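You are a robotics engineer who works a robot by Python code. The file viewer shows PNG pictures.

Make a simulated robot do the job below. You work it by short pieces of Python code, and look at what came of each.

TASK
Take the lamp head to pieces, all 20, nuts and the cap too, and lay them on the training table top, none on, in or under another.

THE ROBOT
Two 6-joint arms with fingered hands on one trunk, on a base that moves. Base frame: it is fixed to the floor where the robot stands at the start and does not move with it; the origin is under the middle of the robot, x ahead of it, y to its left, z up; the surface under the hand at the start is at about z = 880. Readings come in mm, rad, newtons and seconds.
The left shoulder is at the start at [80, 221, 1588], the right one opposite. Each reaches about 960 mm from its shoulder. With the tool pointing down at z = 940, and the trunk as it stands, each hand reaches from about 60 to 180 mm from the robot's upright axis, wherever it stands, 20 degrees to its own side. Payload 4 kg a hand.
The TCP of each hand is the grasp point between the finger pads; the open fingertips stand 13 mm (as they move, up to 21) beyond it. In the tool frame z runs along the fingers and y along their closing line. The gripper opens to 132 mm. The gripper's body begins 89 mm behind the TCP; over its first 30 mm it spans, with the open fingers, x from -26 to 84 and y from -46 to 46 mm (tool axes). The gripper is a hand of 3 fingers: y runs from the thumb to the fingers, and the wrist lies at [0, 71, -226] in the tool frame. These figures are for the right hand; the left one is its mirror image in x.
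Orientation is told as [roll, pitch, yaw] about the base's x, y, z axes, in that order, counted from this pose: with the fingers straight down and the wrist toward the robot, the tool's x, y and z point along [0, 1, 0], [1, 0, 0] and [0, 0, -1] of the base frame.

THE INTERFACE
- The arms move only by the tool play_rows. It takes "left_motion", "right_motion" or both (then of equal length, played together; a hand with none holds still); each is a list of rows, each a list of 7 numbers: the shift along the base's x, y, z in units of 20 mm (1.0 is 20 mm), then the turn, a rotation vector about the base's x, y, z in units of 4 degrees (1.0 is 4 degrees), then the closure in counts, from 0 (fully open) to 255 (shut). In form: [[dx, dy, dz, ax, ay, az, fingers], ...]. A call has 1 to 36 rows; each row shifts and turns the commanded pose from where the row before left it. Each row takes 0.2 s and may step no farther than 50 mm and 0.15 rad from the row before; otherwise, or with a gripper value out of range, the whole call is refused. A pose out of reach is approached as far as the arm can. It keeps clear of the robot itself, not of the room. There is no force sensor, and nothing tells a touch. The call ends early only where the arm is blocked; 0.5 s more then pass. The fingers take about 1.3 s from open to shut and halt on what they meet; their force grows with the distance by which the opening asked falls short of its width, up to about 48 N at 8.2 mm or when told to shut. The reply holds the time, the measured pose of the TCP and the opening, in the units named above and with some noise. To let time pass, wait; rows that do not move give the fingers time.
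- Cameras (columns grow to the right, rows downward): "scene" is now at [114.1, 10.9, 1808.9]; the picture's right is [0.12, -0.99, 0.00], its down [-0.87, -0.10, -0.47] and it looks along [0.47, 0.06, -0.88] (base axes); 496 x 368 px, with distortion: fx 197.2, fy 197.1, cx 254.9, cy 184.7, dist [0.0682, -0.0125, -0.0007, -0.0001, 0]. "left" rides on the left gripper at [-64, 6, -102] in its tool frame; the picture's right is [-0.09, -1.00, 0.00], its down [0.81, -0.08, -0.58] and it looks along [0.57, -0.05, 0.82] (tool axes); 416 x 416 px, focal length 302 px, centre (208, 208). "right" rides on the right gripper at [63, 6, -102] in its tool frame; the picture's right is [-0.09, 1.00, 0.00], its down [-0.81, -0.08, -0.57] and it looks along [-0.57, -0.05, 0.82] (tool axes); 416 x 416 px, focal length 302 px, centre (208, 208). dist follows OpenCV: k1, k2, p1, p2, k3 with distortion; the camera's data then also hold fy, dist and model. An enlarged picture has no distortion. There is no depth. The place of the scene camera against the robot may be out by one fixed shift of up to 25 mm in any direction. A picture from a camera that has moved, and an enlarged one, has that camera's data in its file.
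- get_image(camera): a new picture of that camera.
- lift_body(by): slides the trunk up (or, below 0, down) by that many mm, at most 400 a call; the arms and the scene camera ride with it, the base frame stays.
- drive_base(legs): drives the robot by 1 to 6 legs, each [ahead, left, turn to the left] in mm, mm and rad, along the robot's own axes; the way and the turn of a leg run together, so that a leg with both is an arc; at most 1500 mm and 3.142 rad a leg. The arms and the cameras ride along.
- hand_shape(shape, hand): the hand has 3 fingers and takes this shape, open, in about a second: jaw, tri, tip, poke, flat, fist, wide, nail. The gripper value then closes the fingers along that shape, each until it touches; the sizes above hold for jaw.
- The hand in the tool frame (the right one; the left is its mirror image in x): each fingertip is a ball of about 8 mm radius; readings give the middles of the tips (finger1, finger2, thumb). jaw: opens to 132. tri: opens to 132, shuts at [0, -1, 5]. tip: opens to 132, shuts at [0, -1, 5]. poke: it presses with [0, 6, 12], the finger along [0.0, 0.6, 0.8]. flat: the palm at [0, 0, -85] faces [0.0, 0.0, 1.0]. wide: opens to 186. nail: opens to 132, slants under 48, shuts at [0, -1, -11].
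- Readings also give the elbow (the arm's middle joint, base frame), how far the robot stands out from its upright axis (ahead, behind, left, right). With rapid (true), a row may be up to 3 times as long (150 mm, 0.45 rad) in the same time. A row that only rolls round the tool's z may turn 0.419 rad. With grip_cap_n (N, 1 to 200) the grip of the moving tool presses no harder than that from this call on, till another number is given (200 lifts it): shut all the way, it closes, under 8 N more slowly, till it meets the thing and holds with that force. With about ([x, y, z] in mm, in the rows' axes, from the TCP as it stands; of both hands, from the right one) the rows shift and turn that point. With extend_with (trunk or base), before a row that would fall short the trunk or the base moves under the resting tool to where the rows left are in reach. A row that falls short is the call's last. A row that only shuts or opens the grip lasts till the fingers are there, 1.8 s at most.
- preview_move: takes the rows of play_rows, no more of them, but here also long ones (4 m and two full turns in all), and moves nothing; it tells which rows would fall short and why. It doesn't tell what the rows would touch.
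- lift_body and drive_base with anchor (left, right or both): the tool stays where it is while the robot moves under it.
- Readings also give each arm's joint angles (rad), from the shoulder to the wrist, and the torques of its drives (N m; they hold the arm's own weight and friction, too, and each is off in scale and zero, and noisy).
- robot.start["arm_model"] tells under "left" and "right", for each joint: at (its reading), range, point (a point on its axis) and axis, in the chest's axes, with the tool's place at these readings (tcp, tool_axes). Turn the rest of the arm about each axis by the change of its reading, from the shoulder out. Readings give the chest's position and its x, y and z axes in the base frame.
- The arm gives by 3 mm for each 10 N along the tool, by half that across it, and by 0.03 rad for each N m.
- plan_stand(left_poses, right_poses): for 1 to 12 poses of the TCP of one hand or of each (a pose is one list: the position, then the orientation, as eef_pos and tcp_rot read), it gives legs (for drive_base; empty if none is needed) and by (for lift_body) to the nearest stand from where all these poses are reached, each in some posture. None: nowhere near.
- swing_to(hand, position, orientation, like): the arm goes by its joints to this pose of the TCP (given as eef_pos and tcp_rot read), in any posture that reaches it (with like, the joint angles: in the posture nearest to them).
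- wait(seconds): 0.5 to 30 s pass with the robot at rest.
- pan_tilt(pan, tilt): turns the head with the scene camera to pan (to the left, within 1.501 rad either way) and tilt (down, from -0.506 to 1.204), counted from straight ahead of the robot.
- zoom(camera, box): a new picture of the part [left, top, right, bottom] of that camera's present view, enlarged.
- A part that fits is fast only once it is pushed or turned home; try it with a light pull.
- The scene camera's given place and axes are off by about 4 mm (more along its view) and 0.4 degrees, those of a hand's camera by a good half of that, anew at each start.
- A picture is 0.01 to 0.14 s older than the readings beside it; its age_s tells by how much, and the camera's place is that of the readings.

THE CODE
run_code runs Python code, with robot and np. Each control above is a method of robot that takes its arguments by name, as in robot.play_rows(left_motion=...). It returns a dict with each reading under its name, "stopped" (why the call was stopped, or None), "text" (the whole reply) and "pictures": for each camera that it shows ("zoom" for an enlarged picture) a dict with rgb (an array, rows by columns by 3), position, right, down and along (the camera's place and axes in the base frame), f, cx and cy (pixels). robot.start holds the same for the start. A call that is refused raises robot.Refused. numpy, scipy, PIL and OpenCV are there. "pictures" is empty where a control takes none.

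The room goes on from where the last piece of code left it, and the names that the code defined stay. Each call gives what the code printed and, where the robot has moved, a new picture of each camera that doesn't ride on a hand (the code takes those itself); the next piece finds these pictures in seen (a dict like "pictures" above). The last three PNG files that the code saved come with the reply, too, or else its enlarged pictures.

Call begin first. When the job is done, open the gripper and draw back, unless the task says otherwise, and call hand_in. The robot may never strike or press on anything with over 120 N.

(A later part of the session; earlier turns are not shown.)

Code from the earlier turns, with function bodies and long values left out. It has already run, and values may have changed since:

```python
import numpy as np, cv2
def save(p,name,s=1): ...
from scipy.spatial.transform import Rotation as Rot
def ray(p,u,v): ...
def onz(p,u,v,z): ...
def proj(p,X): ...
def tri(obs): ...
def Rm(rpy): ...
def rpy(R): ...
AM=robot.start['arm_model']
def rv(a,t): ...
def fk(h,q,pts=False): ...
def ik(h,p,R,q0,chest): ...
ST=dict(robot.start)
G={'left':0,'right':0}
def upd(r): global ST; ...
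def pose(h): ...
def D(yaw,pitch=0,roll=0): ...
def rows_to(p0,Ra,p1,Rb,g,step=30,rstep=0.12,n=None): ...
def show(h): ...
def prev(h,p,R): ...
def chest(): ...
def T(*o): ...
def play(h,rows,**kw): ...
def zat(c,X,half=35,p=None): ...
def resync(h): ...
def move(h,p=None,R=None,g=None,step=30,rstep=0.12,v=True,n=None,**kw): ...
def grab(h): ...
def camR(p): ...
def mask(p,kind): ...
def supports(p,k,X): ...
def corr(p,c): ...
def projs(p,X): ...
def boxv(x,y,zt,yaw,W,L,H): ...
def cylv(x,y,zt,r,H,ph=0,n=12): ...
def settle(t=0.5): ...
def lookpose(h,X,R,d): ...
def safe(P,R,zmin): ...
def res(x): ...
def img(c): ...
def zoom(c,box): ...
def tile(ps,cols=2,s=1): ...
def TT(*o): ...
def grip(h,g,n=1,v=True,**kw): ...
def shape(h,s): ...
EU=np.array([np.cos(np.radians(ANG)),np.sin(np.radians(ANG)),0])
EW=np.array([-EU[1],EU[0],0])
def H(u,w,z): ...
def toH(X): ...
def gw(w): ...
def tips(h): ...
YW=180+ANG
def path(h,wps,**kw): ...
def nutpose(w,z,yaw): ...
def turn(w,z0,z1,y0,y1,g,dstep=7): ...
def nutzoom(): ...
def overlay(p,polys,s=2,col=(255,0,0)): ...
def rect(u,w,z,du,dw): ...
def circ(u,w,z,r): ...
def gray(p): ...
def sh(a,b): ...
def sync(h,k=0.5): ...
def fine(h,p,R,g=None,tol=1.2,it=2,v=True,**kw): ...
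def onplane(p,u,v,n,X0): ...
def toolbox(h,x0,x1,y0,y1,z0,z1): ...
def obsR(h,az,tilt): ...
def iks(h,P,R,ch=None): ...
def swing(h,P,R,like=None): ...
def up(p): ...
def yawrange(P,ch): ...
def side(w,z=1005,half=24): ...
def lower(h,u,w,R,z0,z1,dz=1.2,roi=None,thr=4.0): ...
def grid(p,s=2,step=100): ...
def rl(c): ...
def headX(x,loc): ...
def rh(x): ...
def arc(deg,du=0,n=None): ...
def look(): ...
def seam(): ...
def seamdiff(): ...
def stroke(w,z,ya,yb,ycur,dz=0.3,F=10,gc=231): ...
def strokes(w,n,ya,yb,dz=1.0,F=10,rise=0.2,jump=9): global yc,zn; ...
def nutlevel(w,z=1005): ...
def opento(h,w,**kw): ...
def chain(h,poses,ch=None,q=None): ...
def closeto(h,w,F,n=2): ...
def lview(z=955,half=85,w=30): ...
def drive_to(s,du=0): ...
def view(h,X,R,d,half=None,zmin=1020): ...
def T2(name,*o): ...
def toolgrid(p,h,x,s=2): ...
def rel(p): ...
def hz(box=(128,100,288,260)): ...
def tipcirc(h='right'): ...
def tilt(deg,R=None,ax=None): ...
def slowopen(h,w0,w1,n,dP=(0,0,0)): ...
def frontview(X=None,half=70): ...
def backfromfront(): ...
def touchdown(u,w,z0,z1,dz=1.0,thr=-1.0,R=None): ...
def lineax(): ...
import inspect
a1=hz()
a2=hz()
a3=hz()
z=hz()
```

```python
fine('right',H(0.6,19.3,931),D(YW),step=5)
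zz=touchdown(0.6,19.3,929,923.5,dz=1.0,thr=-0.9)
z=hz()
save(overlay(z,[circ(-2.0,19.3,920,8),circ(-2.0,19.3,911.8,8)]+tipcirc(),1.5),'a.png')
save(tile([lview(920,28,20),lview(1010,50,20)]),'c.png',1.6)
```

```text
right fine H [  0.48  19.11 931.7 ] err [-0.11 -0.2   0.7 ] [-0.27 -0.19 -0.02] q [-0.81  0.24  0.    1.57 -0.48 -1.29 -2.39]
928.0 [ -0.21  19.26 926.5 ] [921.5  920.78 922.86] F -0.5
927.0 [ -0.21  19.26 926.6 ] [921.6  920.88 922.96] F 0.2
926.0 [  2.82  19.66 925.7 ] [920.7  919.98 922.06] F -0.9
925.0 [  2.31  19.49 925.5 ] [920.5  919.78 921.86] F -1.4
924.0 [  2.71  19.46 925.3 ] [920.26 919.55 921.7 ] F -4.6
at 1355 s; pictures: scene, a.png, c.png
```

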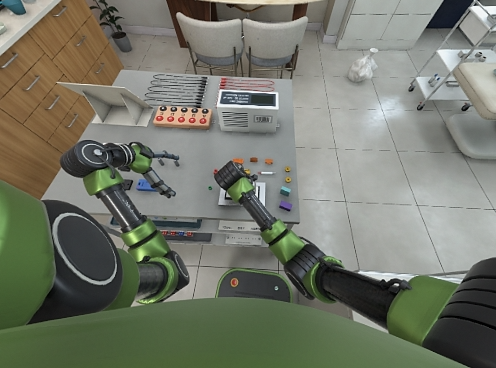

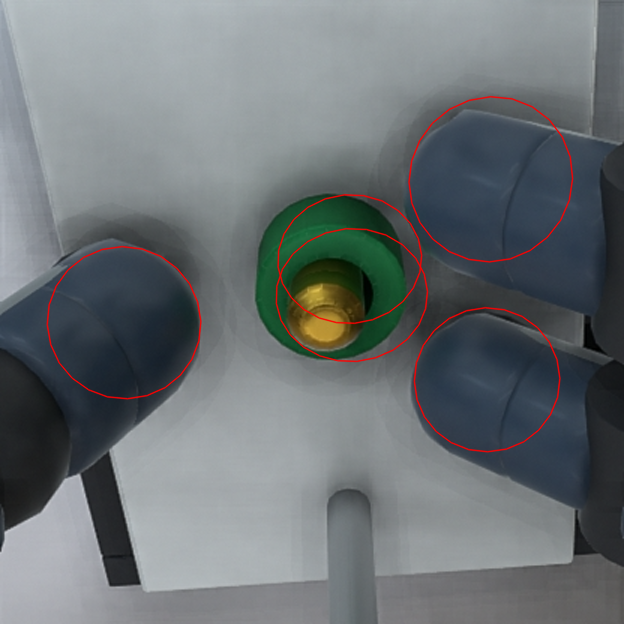

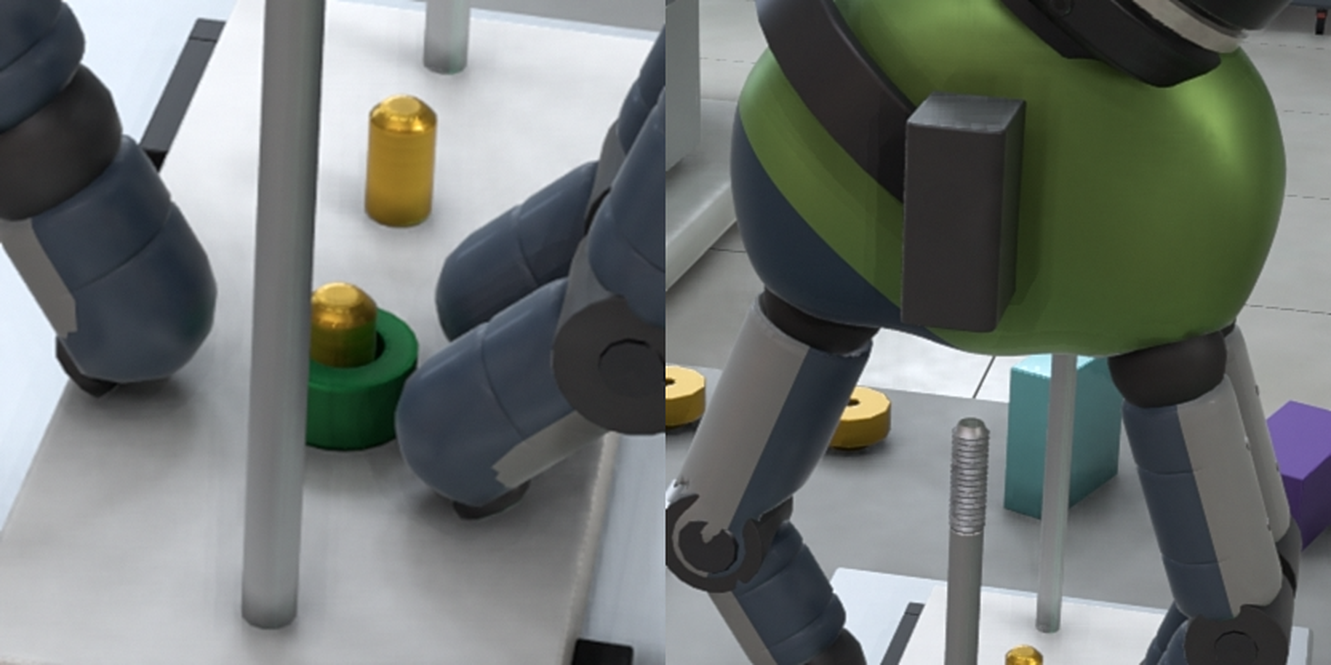

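```python
move('right',H(0.8,19.2,924.6),v=False)
closeto('right',10,5)
closeto('right',3,5)
ims=[hz()];ls=[lview(920,28,20)]
for zz in (930,946):
    move('right',H(1.2,19.2,zz),D(YW),step=3,v=False);settle()
    print(toH(pose('right')[0]),ST['right_width'],ST['right_joint torques'][:4])
    ims.append(hz());ls.append(lview(925,28,20))
save(tile(ims+ls,3),'a.png',1.2)
```

```text
closed w 11.1 span-16 8.4 [[12.3, 12.8, 4.3], [-11.7, 11.3, 4.1], [0.1, -12.3, 3.3]]
closed w 11.1 span-16 8.4 [[12.3, 12.8, 4.3], [-11.7, 11.3, 4.1], [0.1, -12.3, 3.3]]
[  1.53  18.34 929.6 ] 10.8 [0.56, 11.61, 2.59, 7.14]
[  0.51  19.61 945.3 ] 10.8 [0.51, 11.55, 2.47, 7.08]
at 1362 s; pictures: scene, a.png
```

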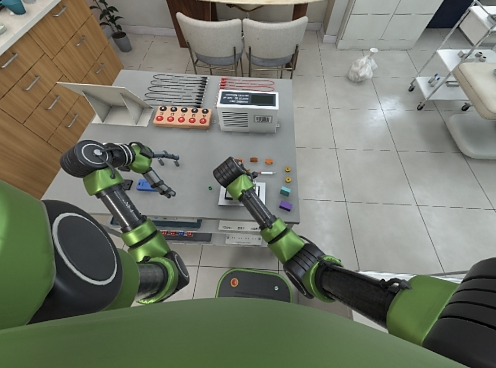

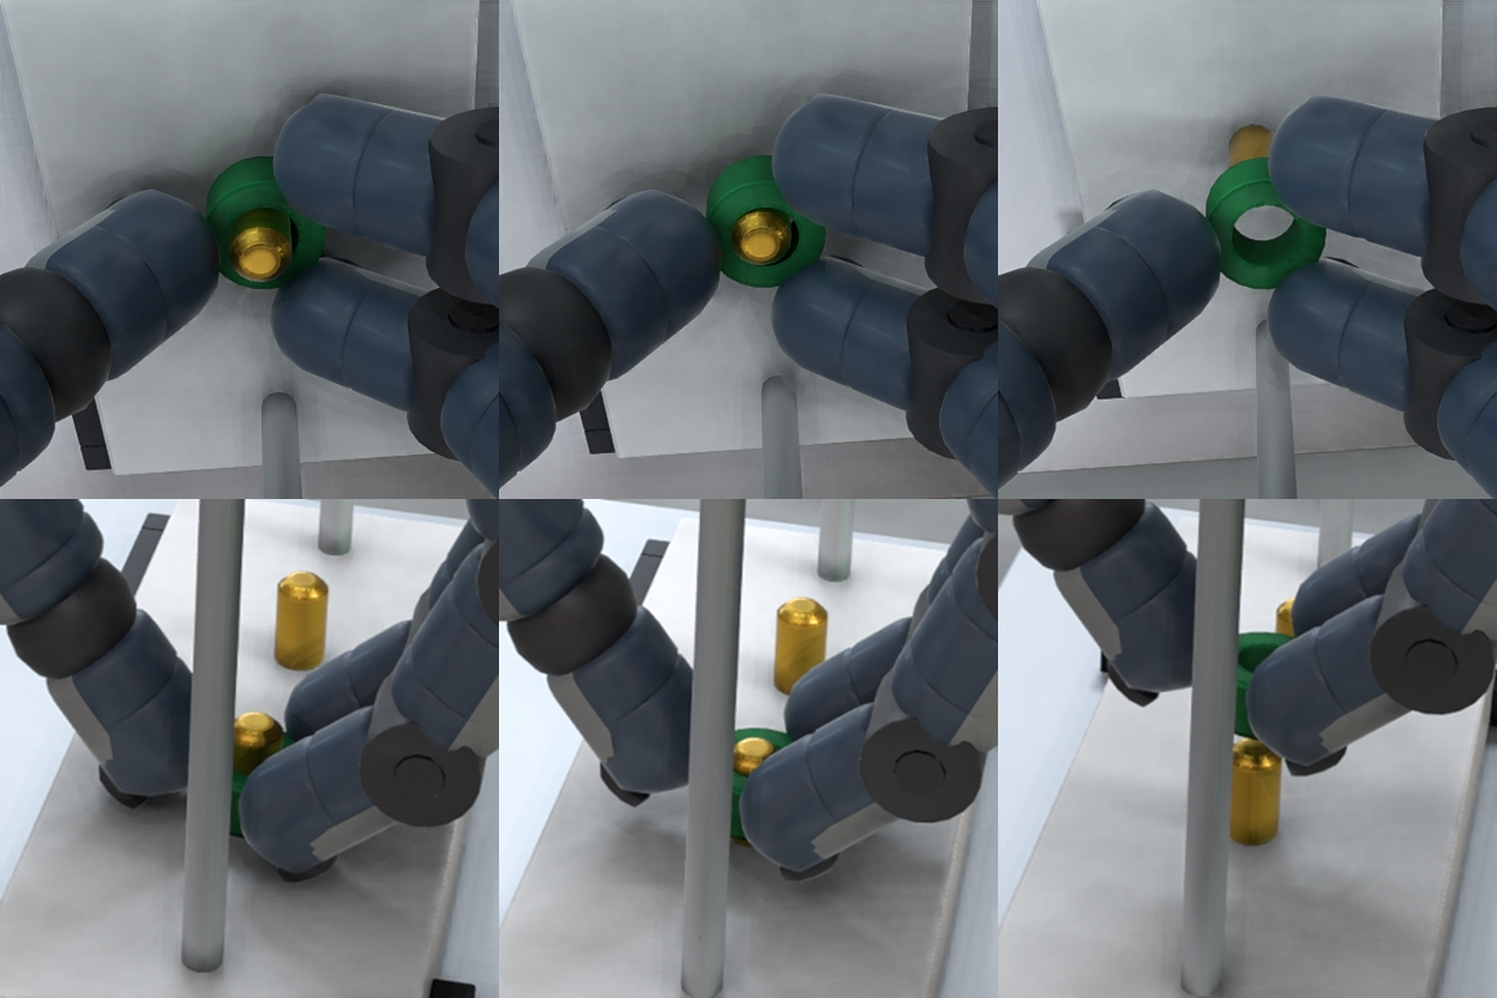

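```python
move('right',H(1.2,19.2,1038),D(YW),step=10,v=False)
path('right',[(H(-38,150,1038),D(YW),G['right'],9),(H(-38,150,930),D(YW),G['right'],8)])
fine('right',H(-38,150,902),D(YW),step=8)
a0=img('right')
zz=touchdown(-38,150,897,892,dz=1.0,thr=-0.8)
a1=hz()
save(tile([a0,a1]),'a.png',1.4)
```

```text
right fine H [-38.17 147.99 903.2 ] err [-0.04 -2.02  1.2 ] [-0.01  0.11 -0.08] q [-1.04  0.45  0.    1.18 -0.59 -1.25 -2.09]
896.0 [-39.34 150.07 896.1 ] [891.52 891.22 890.98] F 0.3
895.0 [-39.64 150.09 894.7 ] [890.12 889.82 889.58] F -0.3
894.0 [-39.64 150.09 894.7 ] [890.12 889.82 889.58] F 0.6
893.0 [-37.9  150.58 895.1 ] [890.52 890.22 889.98] F 0.0
892.0 [-38.26 149.7  894.5 ] [889.88 889.56 890.23] F -4.0
at 1379 s; pictures: scene, a.png
```

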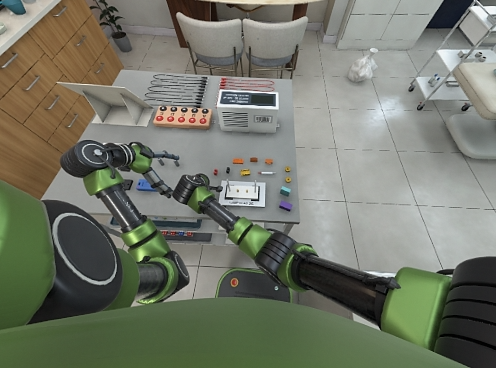

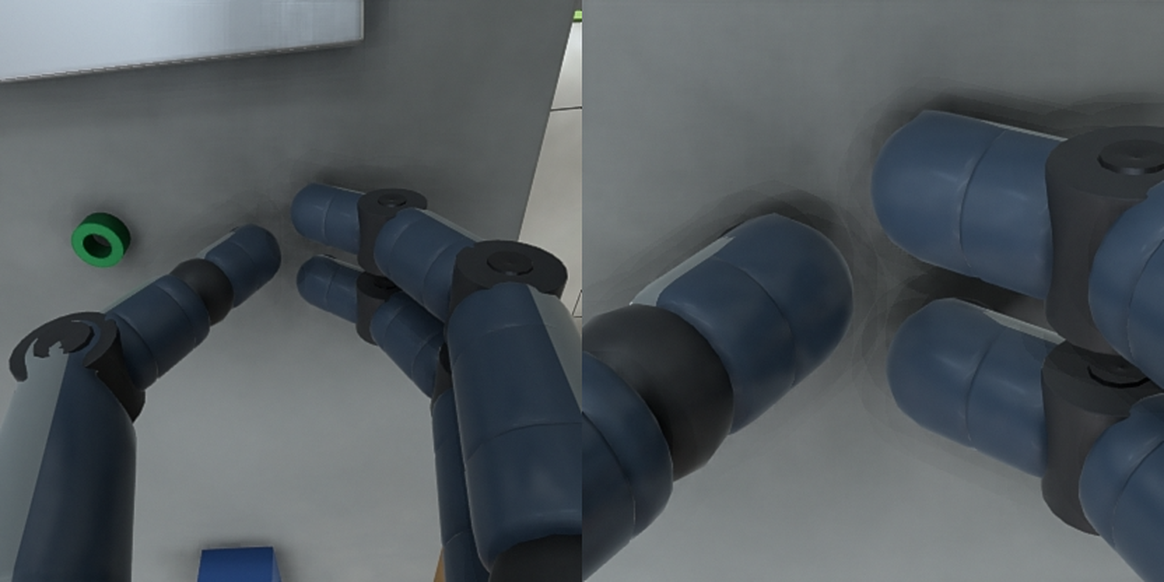

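```python
move('right',H(-38,150,930),step=10,v=False)
PL=img('left')
save(up(PL),'b.png',2)
sc=zoom('scene',[170,130,310,235])
save(sc,'a.png',2)
print(ST['right_width'])
```

```text
3.9
at 1380 s; pictures: scene, b.png, a.png
```

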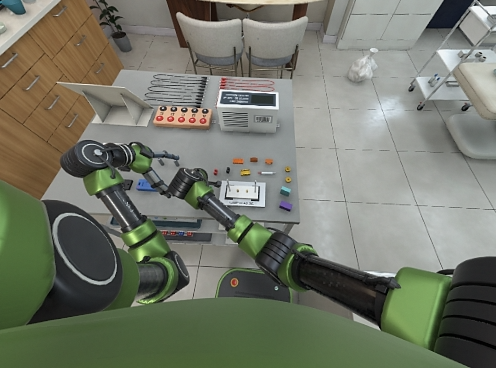

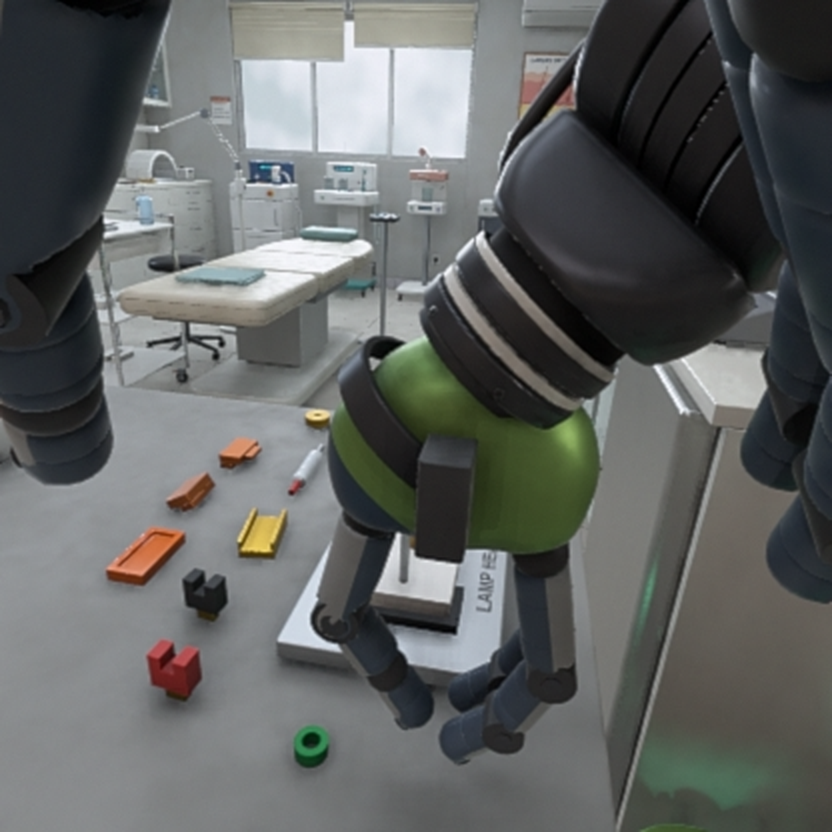

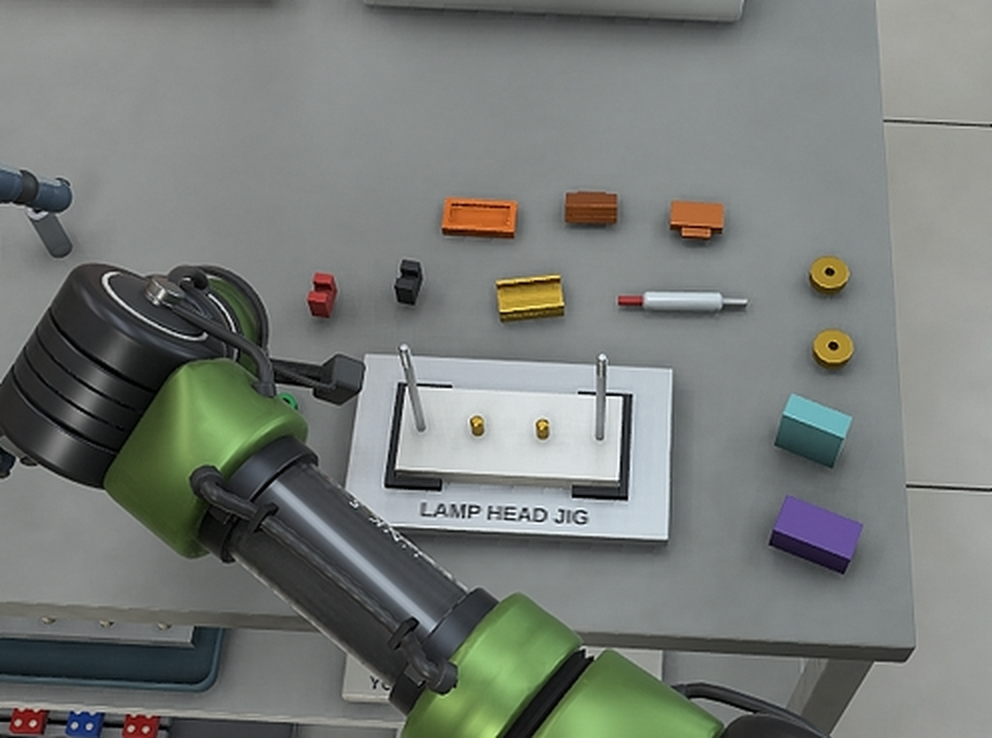

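```python
move('right',H(-38,150,1060),step=25,v=False)
move('right',H(0,-200,1100),step=40)
s0=img('scene')
z1=zoom('scene',[40,120,180,225]);z2=zoom('scene',[160,120,300,225]);z3=zoom('scene',[100,210,240,315]);z4=zoom('scene',[220,210,360,315])
save(tile([z1,z2,z3,z4]),'a.png',1.6)
save(up(img('left')),'b.png',2)
print(ST.get('head pan, tilt'),[k for k in ST.keys()])
```

```text
right at [ 578.8  -97.8 1098.8] err [-0.59  0.95 -1.2 ] [ 0.12 -0.12  0.02] w 3.9 q [-0.35  0.16  0.    2.23 -0.18 -1.71 -2.94]
[0.119, 1.073] ['stopped', 'text', 'time_s', 'left_eef_pos', 'left_tcp_rot', 'left_width', 'left_shape', 'left_fingertips', 'left_joint angles', 'left_joint torques', 'left_elbow', 'right_eef_pos', 'right_tcp_rot', 'right_width', 'right_shape', 'right_fingertips', 'right_joint angles', 'right_joint torques', 'right_elbow', 'trunk travel left (down, up)', 'robot x, y, heading', 'stands out', 'chest position', 'chest axes', 'head pan, tilt', 'pictures', 'arm_model', "right joints allow a turn about the tool's z of", 'right hand out of reach, approached as far as the arm can', "left joints allow a turn about the tool's z of"]
at 1384 s; pictures: scene, a.png, b.png
```

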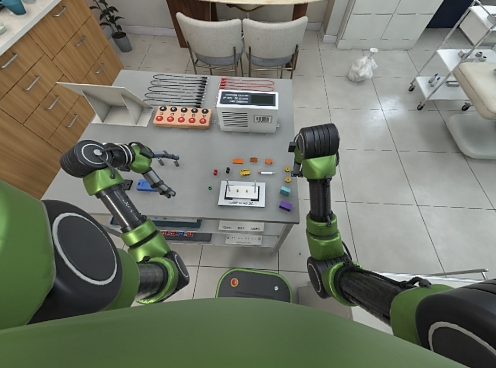

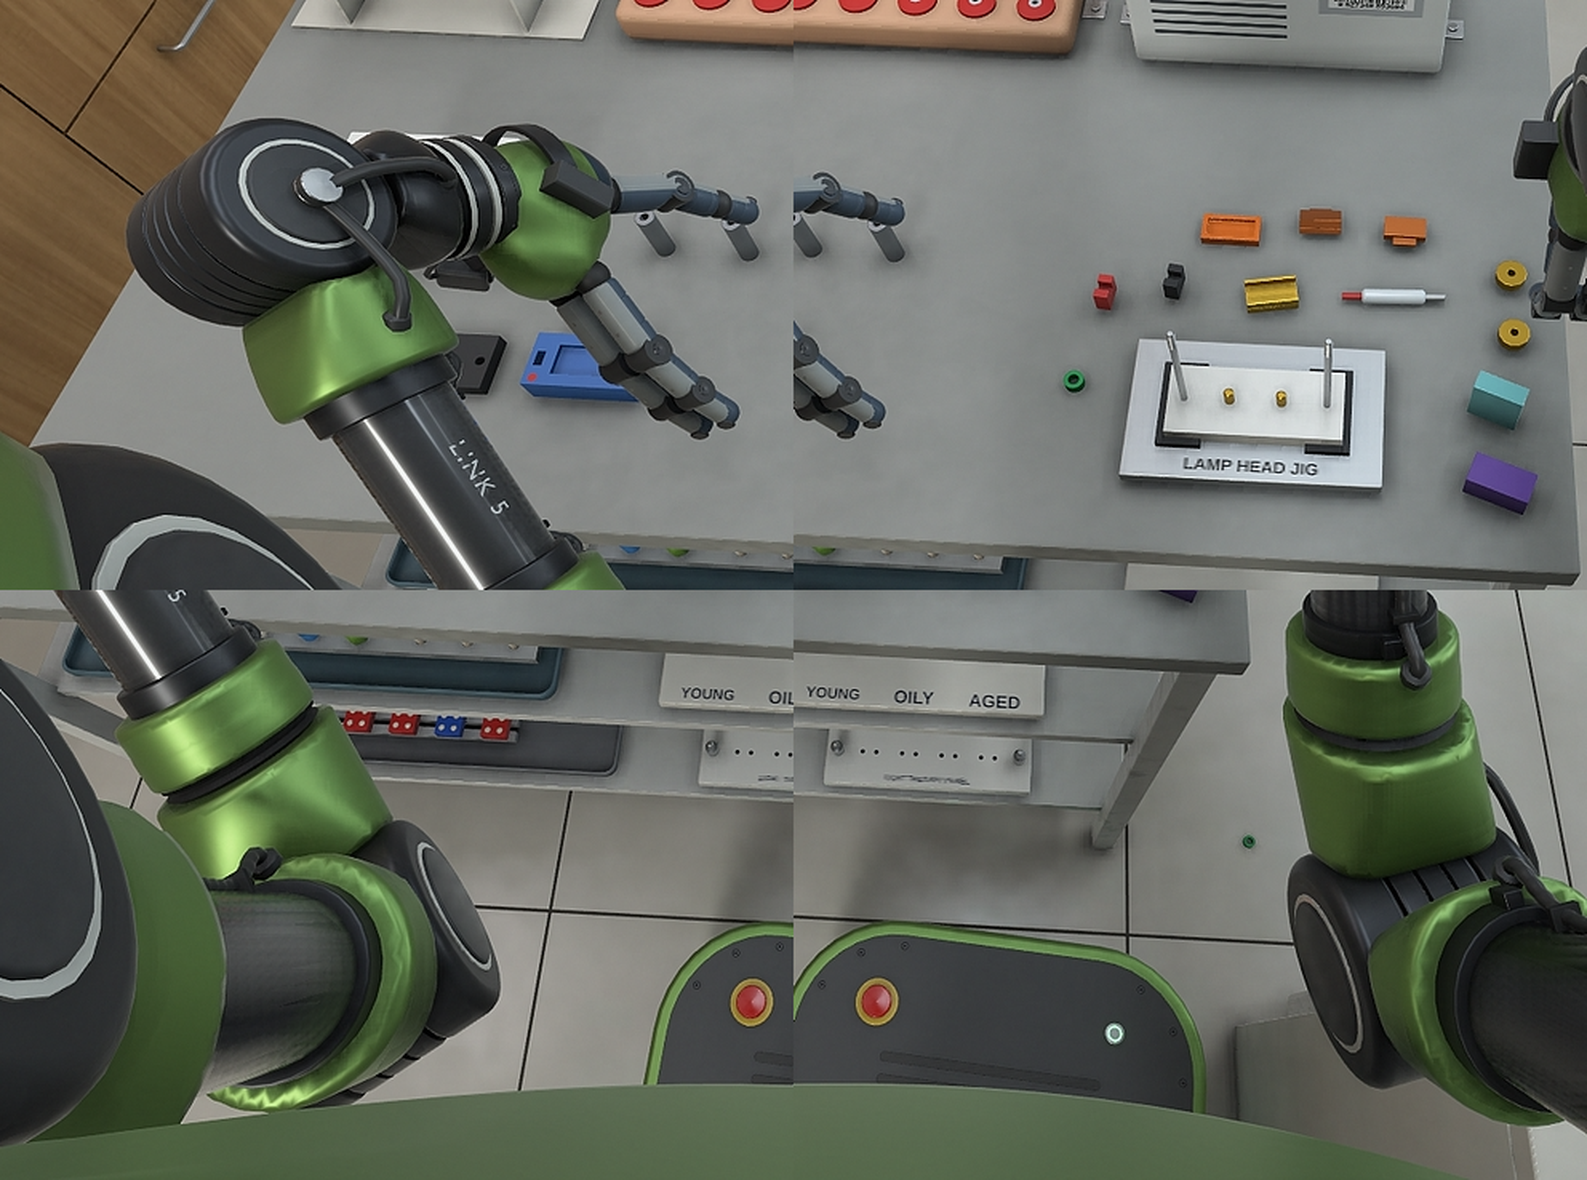

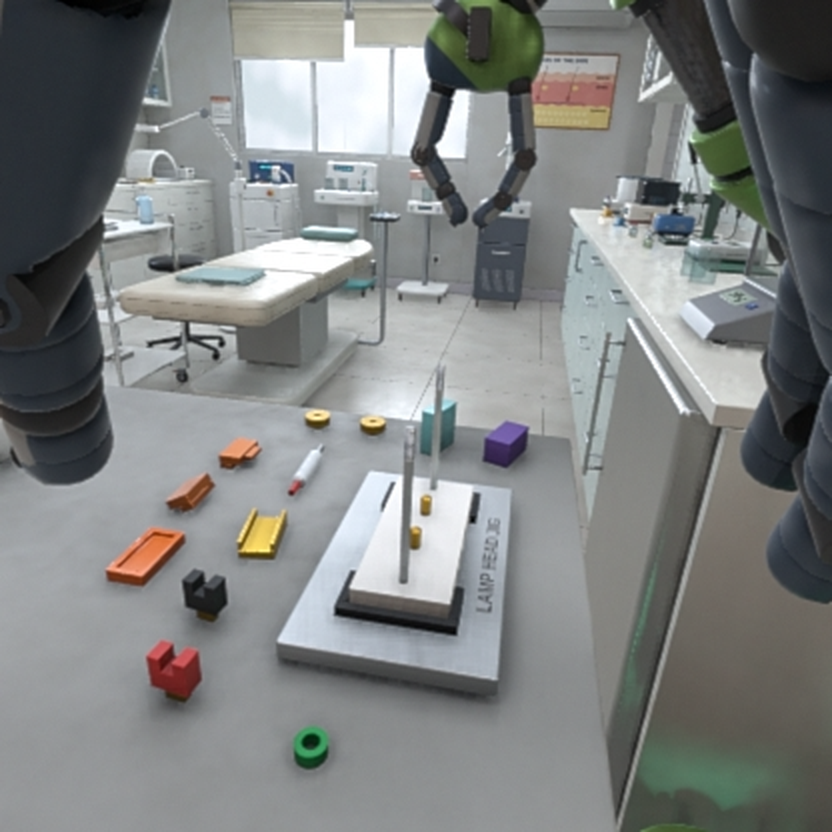

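```python
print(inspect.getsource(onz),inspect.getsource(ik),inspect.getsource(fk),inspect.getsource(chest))
print(ST['trunk travel left (down, up)'],ST['chest position'],ST['chest axes'],ST['stands out'],ST['robot x, y, heading'])
u_=(1248/1.6-496);v_=(842/1.6-368)
print(onz(z4,u_,v_,4))
SEAL=onz(z4,u_,v_,4)
print(toH(SEAL))
print('leg foot',onz(z4,1105/1.6-496,850/1.6-368,0))
print('cab',onz(z4,1238/1.6-496,1025/1.6-368,0),onz(z4,1238/1.6-496,1025/1.6-368,100))
zz=zat('scene',SEAL,20)
save(zz,'a.png',2)
for h in('left','right'):
    print(h,[ (j['range']) for j in AM[h]['joints']] if 'joints' in AM[h] else AM[h])
```

```text
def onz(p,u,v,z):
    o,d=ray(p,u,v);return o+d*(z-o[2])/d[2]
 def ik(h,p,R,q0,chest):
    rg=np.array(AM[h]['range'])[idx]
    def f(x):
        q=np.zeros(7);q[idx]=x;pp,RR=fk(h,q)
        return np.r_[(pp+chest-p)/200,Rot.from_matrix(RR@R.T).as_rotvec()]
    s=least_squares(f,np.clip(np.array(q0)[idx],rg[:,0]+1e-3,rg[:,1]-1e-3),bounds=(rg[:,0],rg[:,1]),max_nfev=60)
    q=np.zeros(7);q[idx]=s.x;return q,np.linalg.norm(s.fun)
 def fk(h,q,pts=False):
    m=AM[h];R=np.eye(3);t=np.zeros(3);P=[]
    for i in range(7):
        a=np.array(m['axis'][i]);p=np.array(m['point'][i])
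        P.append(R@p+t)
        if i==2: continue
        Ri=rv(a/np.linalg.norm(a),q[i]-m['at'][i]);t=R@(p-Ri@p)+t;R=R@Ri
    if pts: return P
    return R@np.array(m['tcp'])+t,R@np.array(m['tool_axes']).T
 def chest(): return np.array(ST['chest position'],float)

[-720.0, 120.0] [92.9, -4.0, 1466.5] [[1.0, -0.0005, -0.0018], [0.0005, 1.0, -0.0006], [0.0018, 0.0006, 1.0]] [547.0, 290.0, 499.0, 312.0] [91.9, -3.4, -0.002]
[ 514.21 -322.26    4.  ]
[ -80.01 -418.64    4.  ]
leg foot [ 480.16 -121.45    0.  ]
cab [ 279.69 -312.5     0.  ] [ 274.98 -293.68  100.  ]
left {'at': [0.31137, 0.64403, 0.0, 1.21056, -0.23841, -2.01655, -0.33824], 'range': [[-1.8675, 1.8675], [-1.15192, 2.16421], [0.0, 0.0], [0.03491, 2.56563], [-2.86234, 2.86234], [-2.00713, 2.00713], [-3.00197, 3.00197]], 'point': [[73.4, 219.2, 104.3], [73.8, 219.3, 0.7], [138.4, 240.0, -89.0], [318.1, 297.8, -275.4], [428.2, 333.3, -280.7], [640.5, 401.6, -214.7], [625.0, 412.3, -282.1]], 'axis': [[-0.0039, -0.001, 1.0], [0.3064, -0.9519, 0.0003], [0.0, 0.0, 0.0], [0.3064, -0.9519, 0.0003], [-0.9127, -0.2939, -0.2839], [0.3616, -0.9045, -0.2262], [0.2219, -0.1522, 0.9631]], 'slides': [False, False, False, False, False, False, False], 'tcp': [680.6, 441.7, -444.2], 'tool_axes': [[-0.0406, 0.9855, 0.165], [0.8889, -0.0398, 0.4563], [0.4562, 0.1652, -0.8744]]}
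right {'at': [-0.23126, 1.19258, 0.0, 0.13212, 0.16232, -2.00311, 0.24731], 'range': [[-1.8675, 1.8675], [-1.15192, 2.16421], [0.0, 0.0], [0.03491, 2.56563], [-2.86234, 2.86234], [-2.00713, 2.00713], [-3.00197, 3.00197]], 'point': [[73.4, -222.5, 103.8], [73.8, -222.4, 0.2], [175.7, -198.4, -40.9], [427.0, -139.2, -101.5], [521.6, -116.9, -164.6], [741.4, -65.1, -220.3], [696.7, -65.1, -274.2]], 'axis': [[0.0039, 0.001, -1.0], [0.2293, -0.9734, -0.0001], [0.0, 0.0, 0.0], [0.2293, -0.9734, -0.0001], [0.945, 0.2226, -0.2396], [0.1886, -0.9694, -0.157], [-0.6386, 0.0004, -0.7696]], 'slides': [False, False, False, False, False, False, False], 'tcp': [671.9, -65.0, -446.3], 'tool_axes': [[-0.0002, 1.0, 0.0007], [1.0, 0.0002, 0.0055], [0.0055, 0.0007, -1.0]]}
at 1384 s; pictures: a.png
```

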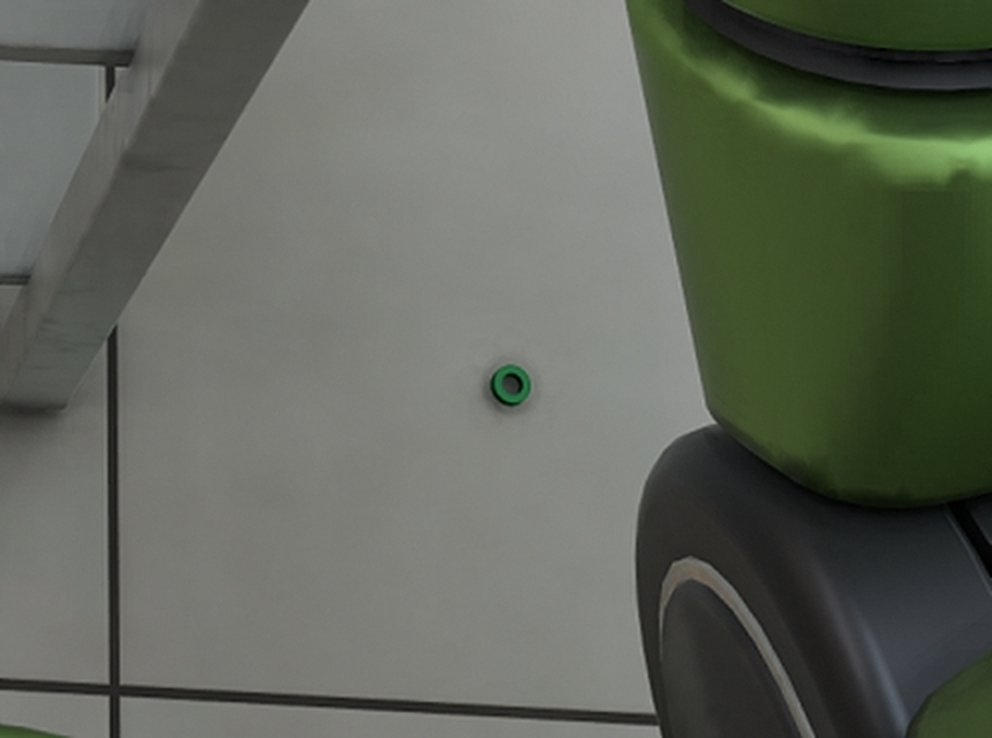

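```python
opento('right',70,grip_cap_n=20)
chain('right',[(H(116,-195,1000),D(YW)),(H(116,-195,925),D(YW))])
move('right',H(116,-195,1050),D(YW),step=30,v=False)
fine('right',H(116,-195,925),D(YW),step=20)
p=img('right')
za=zat('right',H(116,-135,886),25,p);zb=zat('right',H(116,-107,886),55,p)
save(tile([za,zb]),'a.png',1.8)
save(p,'b.png',1.5)
```

```text
open 68.8
[ 116. -195. 1000.] 184 [-0.29  0.3   0.    1.68 -0.15 -1.31 -2.93] OK
[ 116. -195.  925.] 184 [-0.29  0.26  0.    1.52 -0.16 -1.1  -2.9 ] OK
right fine H [ 116.15 -194.21  925.2 ] err [0.1  0.79 0.2 ] [-0.1  -0.29 -0.08] q [-0.29  0.25  0.    1.55 -0.16 -1.11 -2.89]
at 1391 s; pictures: scene, a.png, b.png
```

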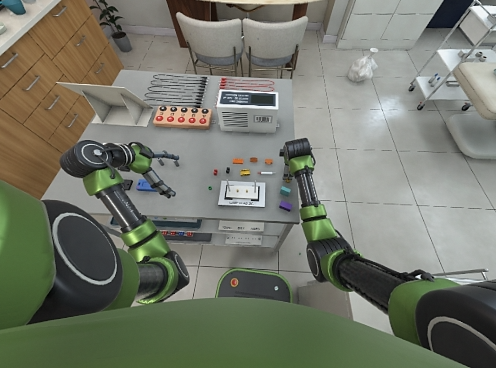

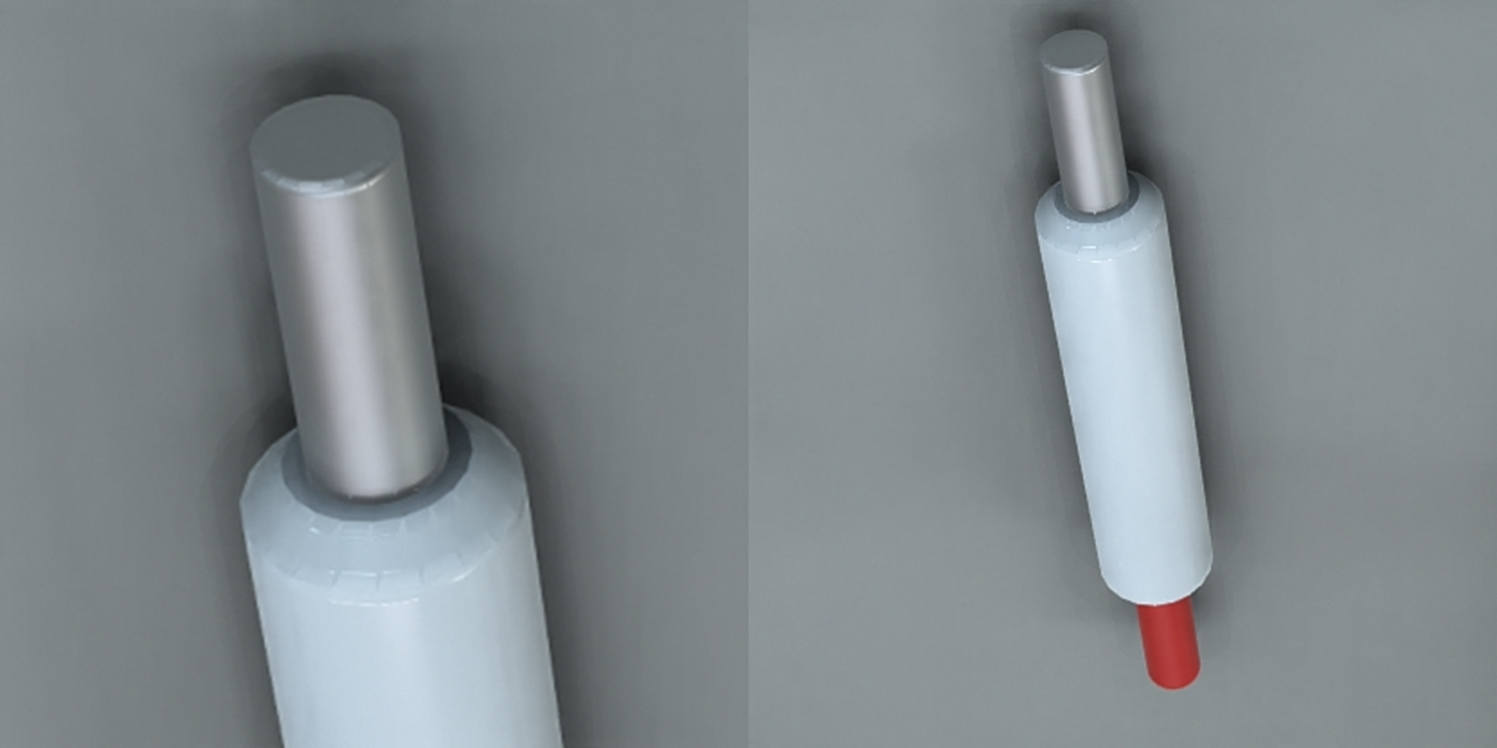

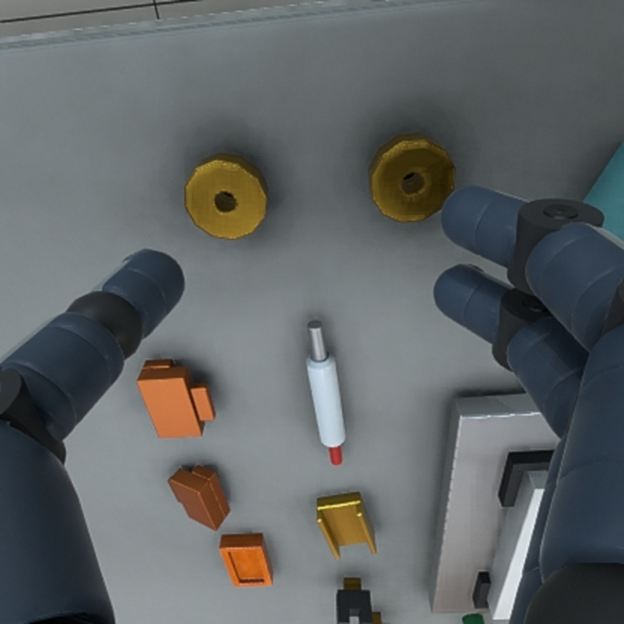

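```python
move('right',H(116,-195,1050),D(YW),step=30,v=False)
RBS=Rot.from_rotvec(EU*np.radians(-12)).as_matrix()@D(YW)
print('tool z in H',RBS[:,2]@EU,RBS[:,2]@EW,RBS[:,2][2],' tool x',RBS[:,0]@EW,RBS[:,0][2])
chain('right',[(H(-1,-6,1050),RBS),(H(-1,-6,980),RBS),(H(-1,-6,911),RBS),(H(10,60,897),RBS),(H(10,60,990),RBS)])
P_=H(-1.3,-6,911.7)
for w_ in(-55.7,53.7): print((H(-1.2,w_,1010)-P_)@RBS)
```

```text
tool z in H 7.001402072141272e-19 -0.20791169081775934 -0.9781476007338056  tool x -0.9781476007338056 0.20791169081775934
[  -1.   -6. 1050.] 184 [-0.84  0.37  0.    1.72 -0.6  -1.65 -2.63] OK
[ -1.  -6. 980.] 184 [-0.84  0.31  0.    1.6  -0.6  -1.49 -2.53] OK
[ -1.  -6. 911.] 184 [-0.84  0.28  0.    1.43 -0.62 -1.34 -2.42] OK
[ 10.  60. 897.] 184 [-0.91  0.45  0.    1.14 -0.66 -1.28 -2.28] OK
[ 10.  60. 990.] 184 [-0.91  0.47  0.    1.39 -0.63 -1.49 -2.44] OK
[ 69.05  -0.1  -85.82]
[ -37.96   -0.1  -108.56]
at 1393 s; pictures: scene
```

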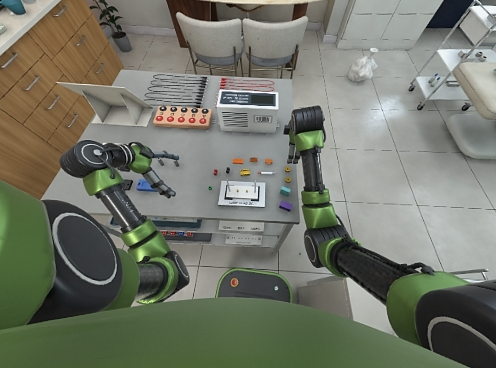

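```python
opento('right',76,grip_cap_n=20)
move('right',H(-1.3,-6,1050),RBS,step=30,v=False)
fine('right',H(-1.3,-6,990),RBS,step=15,v=False)
fine('right',H(-1.3,-6,932),RBS,step=10)
p=rel(img('right'))
save(overlay(p,[rect(-1.3,-1,911.8,57,136)]+tipcirc(),2),'a.png')
save(lview(975,95,20),'b.png',2)
save(zat('scene',H(0,0,990),35),'c.png',2)
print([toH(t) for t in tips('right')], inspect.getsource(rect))
```

```text
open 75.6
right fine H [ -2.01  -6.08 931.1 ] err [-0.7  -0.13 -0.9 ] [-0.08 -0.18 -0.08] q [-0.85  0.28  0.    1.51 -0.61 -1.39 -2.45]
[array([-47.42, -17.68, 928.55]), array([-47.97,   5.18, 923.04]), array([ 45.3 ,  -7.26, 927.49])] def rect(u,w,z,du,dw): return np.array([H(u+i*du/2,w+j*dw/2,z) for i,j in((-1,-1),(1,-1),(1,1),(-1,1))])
at 1403 s; pictures: scene, a.png, b.png, c.png
```

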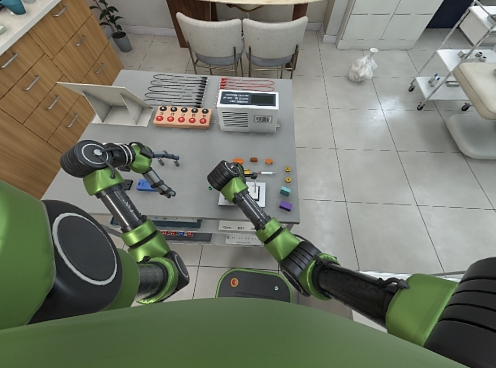

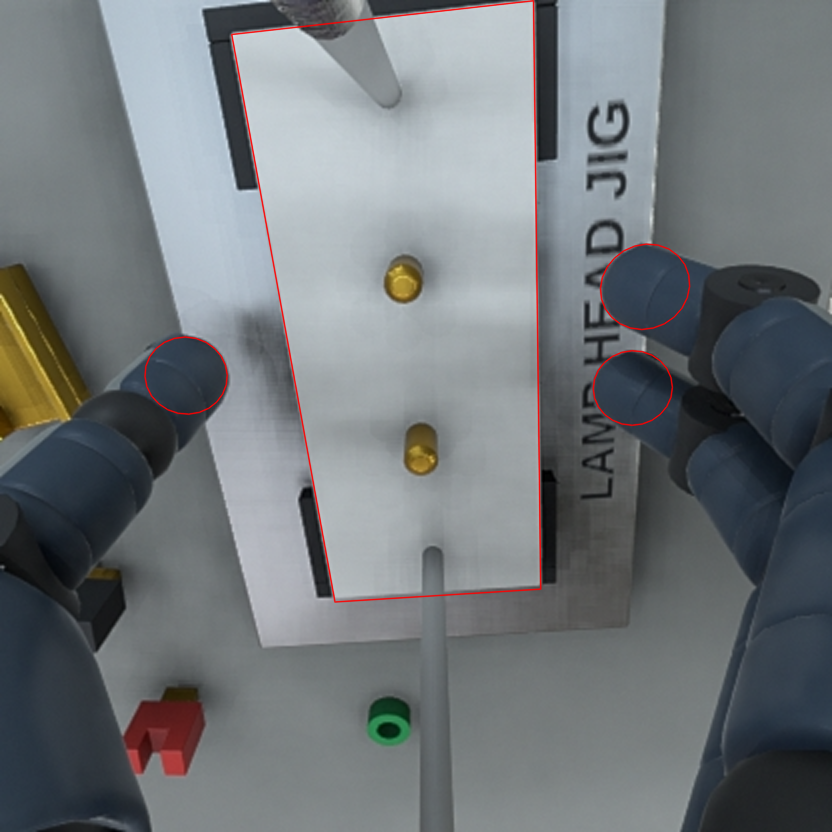

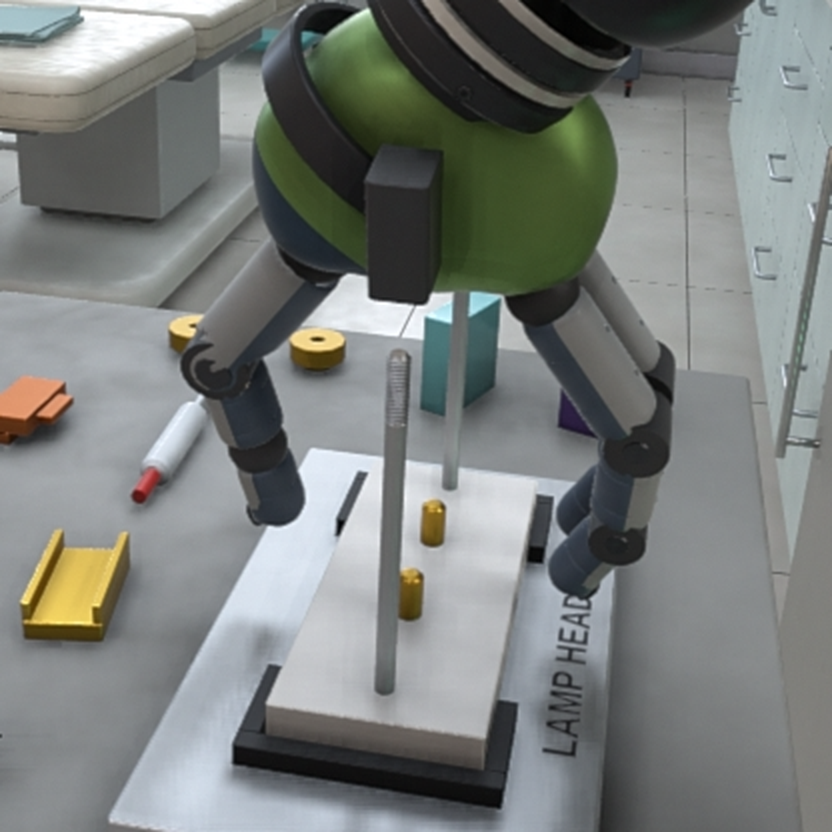

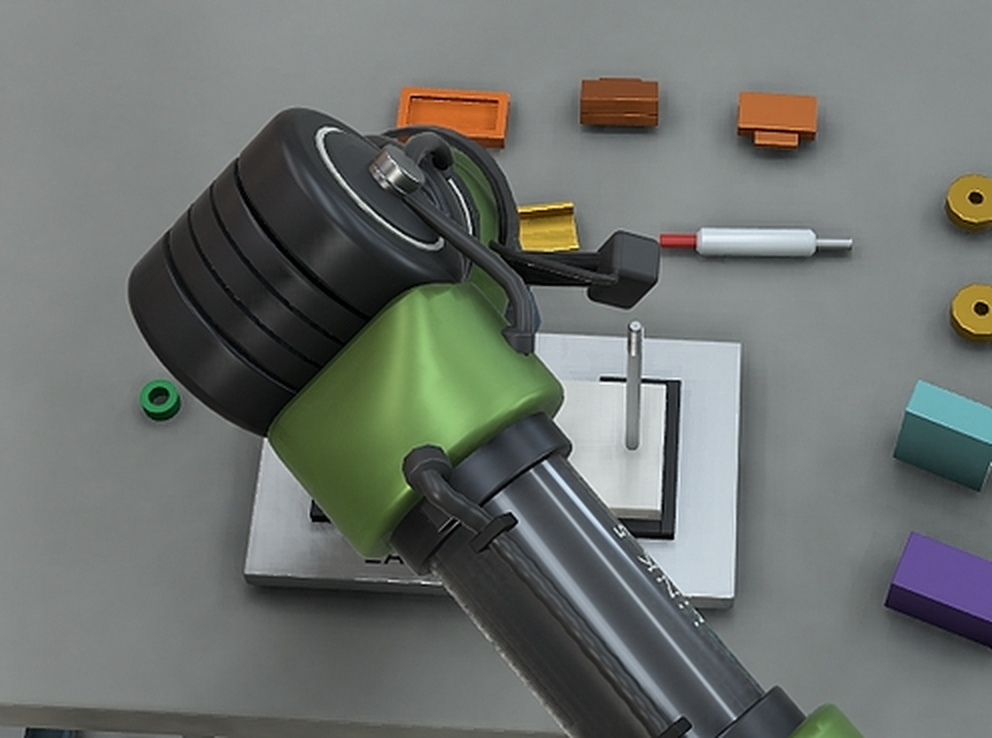

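```python
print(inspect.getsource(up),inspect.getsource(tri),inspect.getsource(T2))
LB1=up(zat('left',H(0,30,1040),35,PL));PB1=pose('right')
fine('right',H(-1.3,-6,1045),RBS,step=20,v=False)
fine('right',H(-1.3,-6,1045),D(YW-50),step=20,v=False)
P_,R_=pose('right')
LB2=up(zat('left',P_+R_@np.array([-30,0,-110]),45,PL));PB2=pose('right')
save(tile([grid(LB1),grid(LB2)]),'a.png')
```

```text
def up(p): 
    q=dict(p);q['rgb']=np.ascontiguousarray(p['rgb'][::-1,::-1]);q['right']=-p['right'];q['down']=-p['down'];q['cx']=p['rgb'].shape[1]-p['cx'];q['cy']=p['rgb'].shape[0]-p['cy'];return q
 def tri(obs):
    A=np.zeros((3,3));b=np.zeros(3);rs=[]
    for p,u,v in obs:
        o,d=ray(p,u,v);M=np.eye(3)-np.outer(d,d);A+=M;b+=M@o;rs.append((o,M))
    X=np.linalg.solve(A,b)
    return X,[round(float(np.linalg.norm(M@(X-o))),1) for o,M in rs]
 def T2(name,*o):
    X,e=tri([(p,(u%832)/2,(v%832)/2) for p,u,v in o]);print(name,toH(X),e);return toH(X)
at 1412 s; pictures: scene, a.png
```

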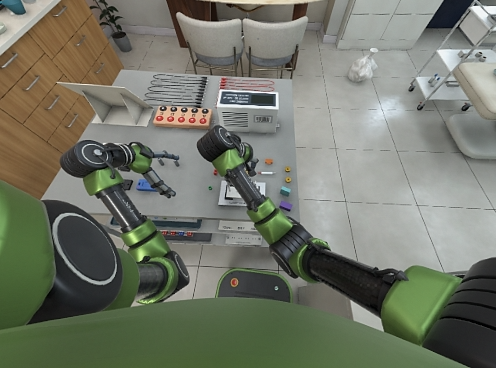

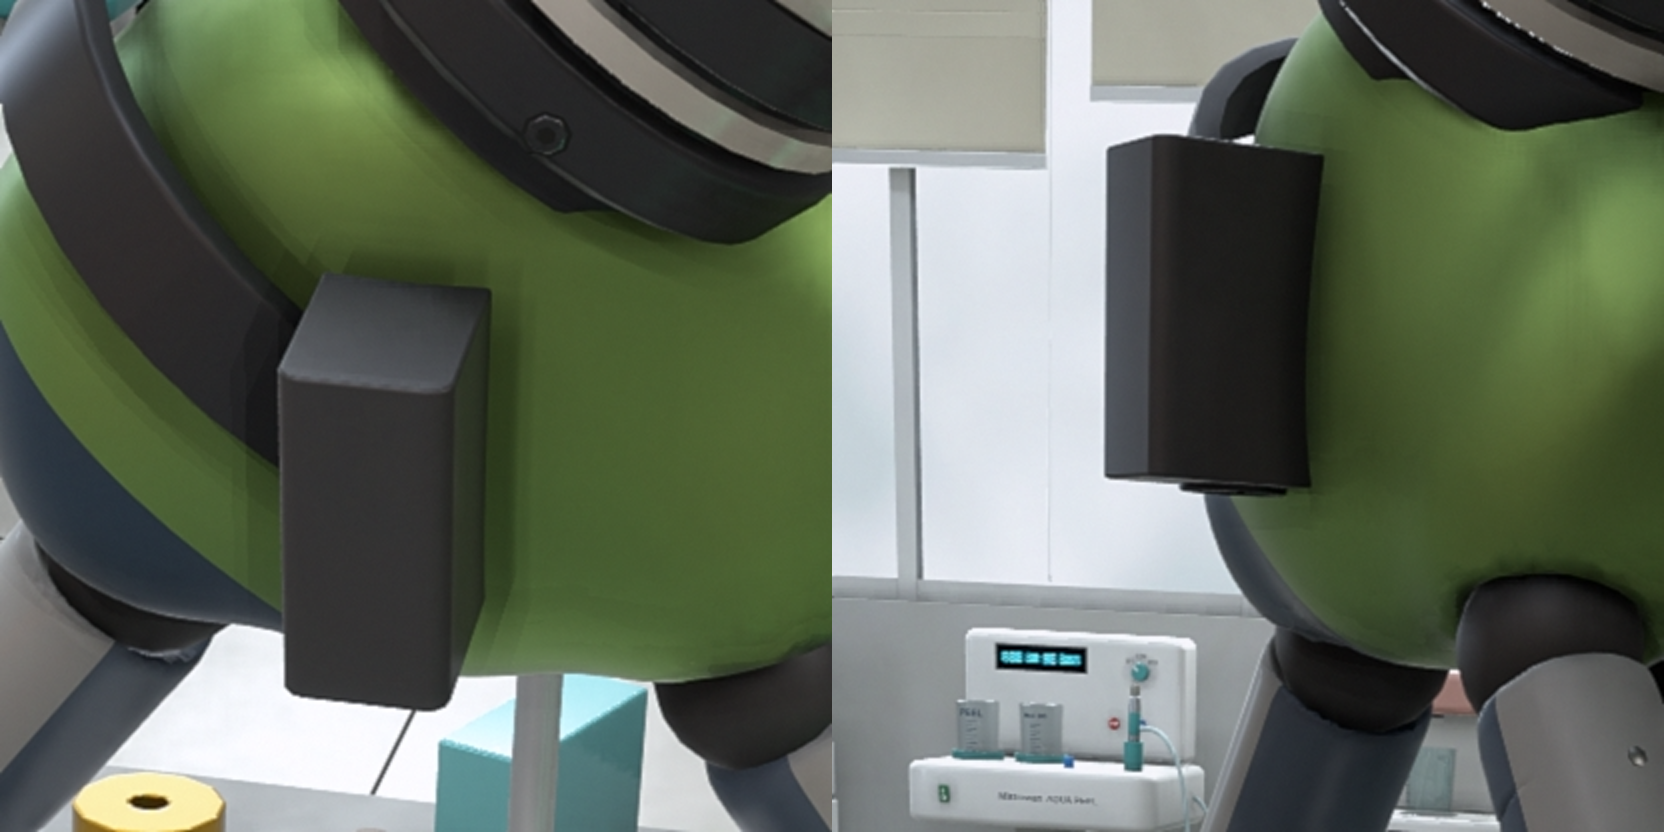

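```python
def intool(p,PR_):
    P_,R_=PR_;q=dict(p);q['position']=(np.array(p['position'])-P_)@R_
    for k in('right','down','along'): q[k]=np.array(p[k])@R_
    return q
q1=intool(LB1,PB1);q2=intool(LB2,PB2)
for nm,a,b in[('botL',(286,694),(1106,477)),('botR',(448,711),(1148,475)),('topL',(280,375),(1107,150)),('topR',(452,392),(1153,137)),('topRback',(490,290),(1323,155))]:
    print(nm,tri([(q1,a[0]/2,a[1]/2),(q2,(b[0]-832)/2,b[1]/2)]))
```

```text
botL (array([ -42.87,   -7.45, -103.1 ]), [0.3, 0.3])
botR (array([ -44.17,    6.59, -103.28]), [0.3, 0.3])
topL (array([ -42.57,   -7.2 , -133.57]), [0.1, 0.1])
topR (array([ -43.7 ,    6.85, -133.48]), [0.3, 0.3])
topRback (array([ -24.91,    6.89, -133.41]), [0.1, 0.1])
at 1412 s; pictures: none, as the robot has not moved
```

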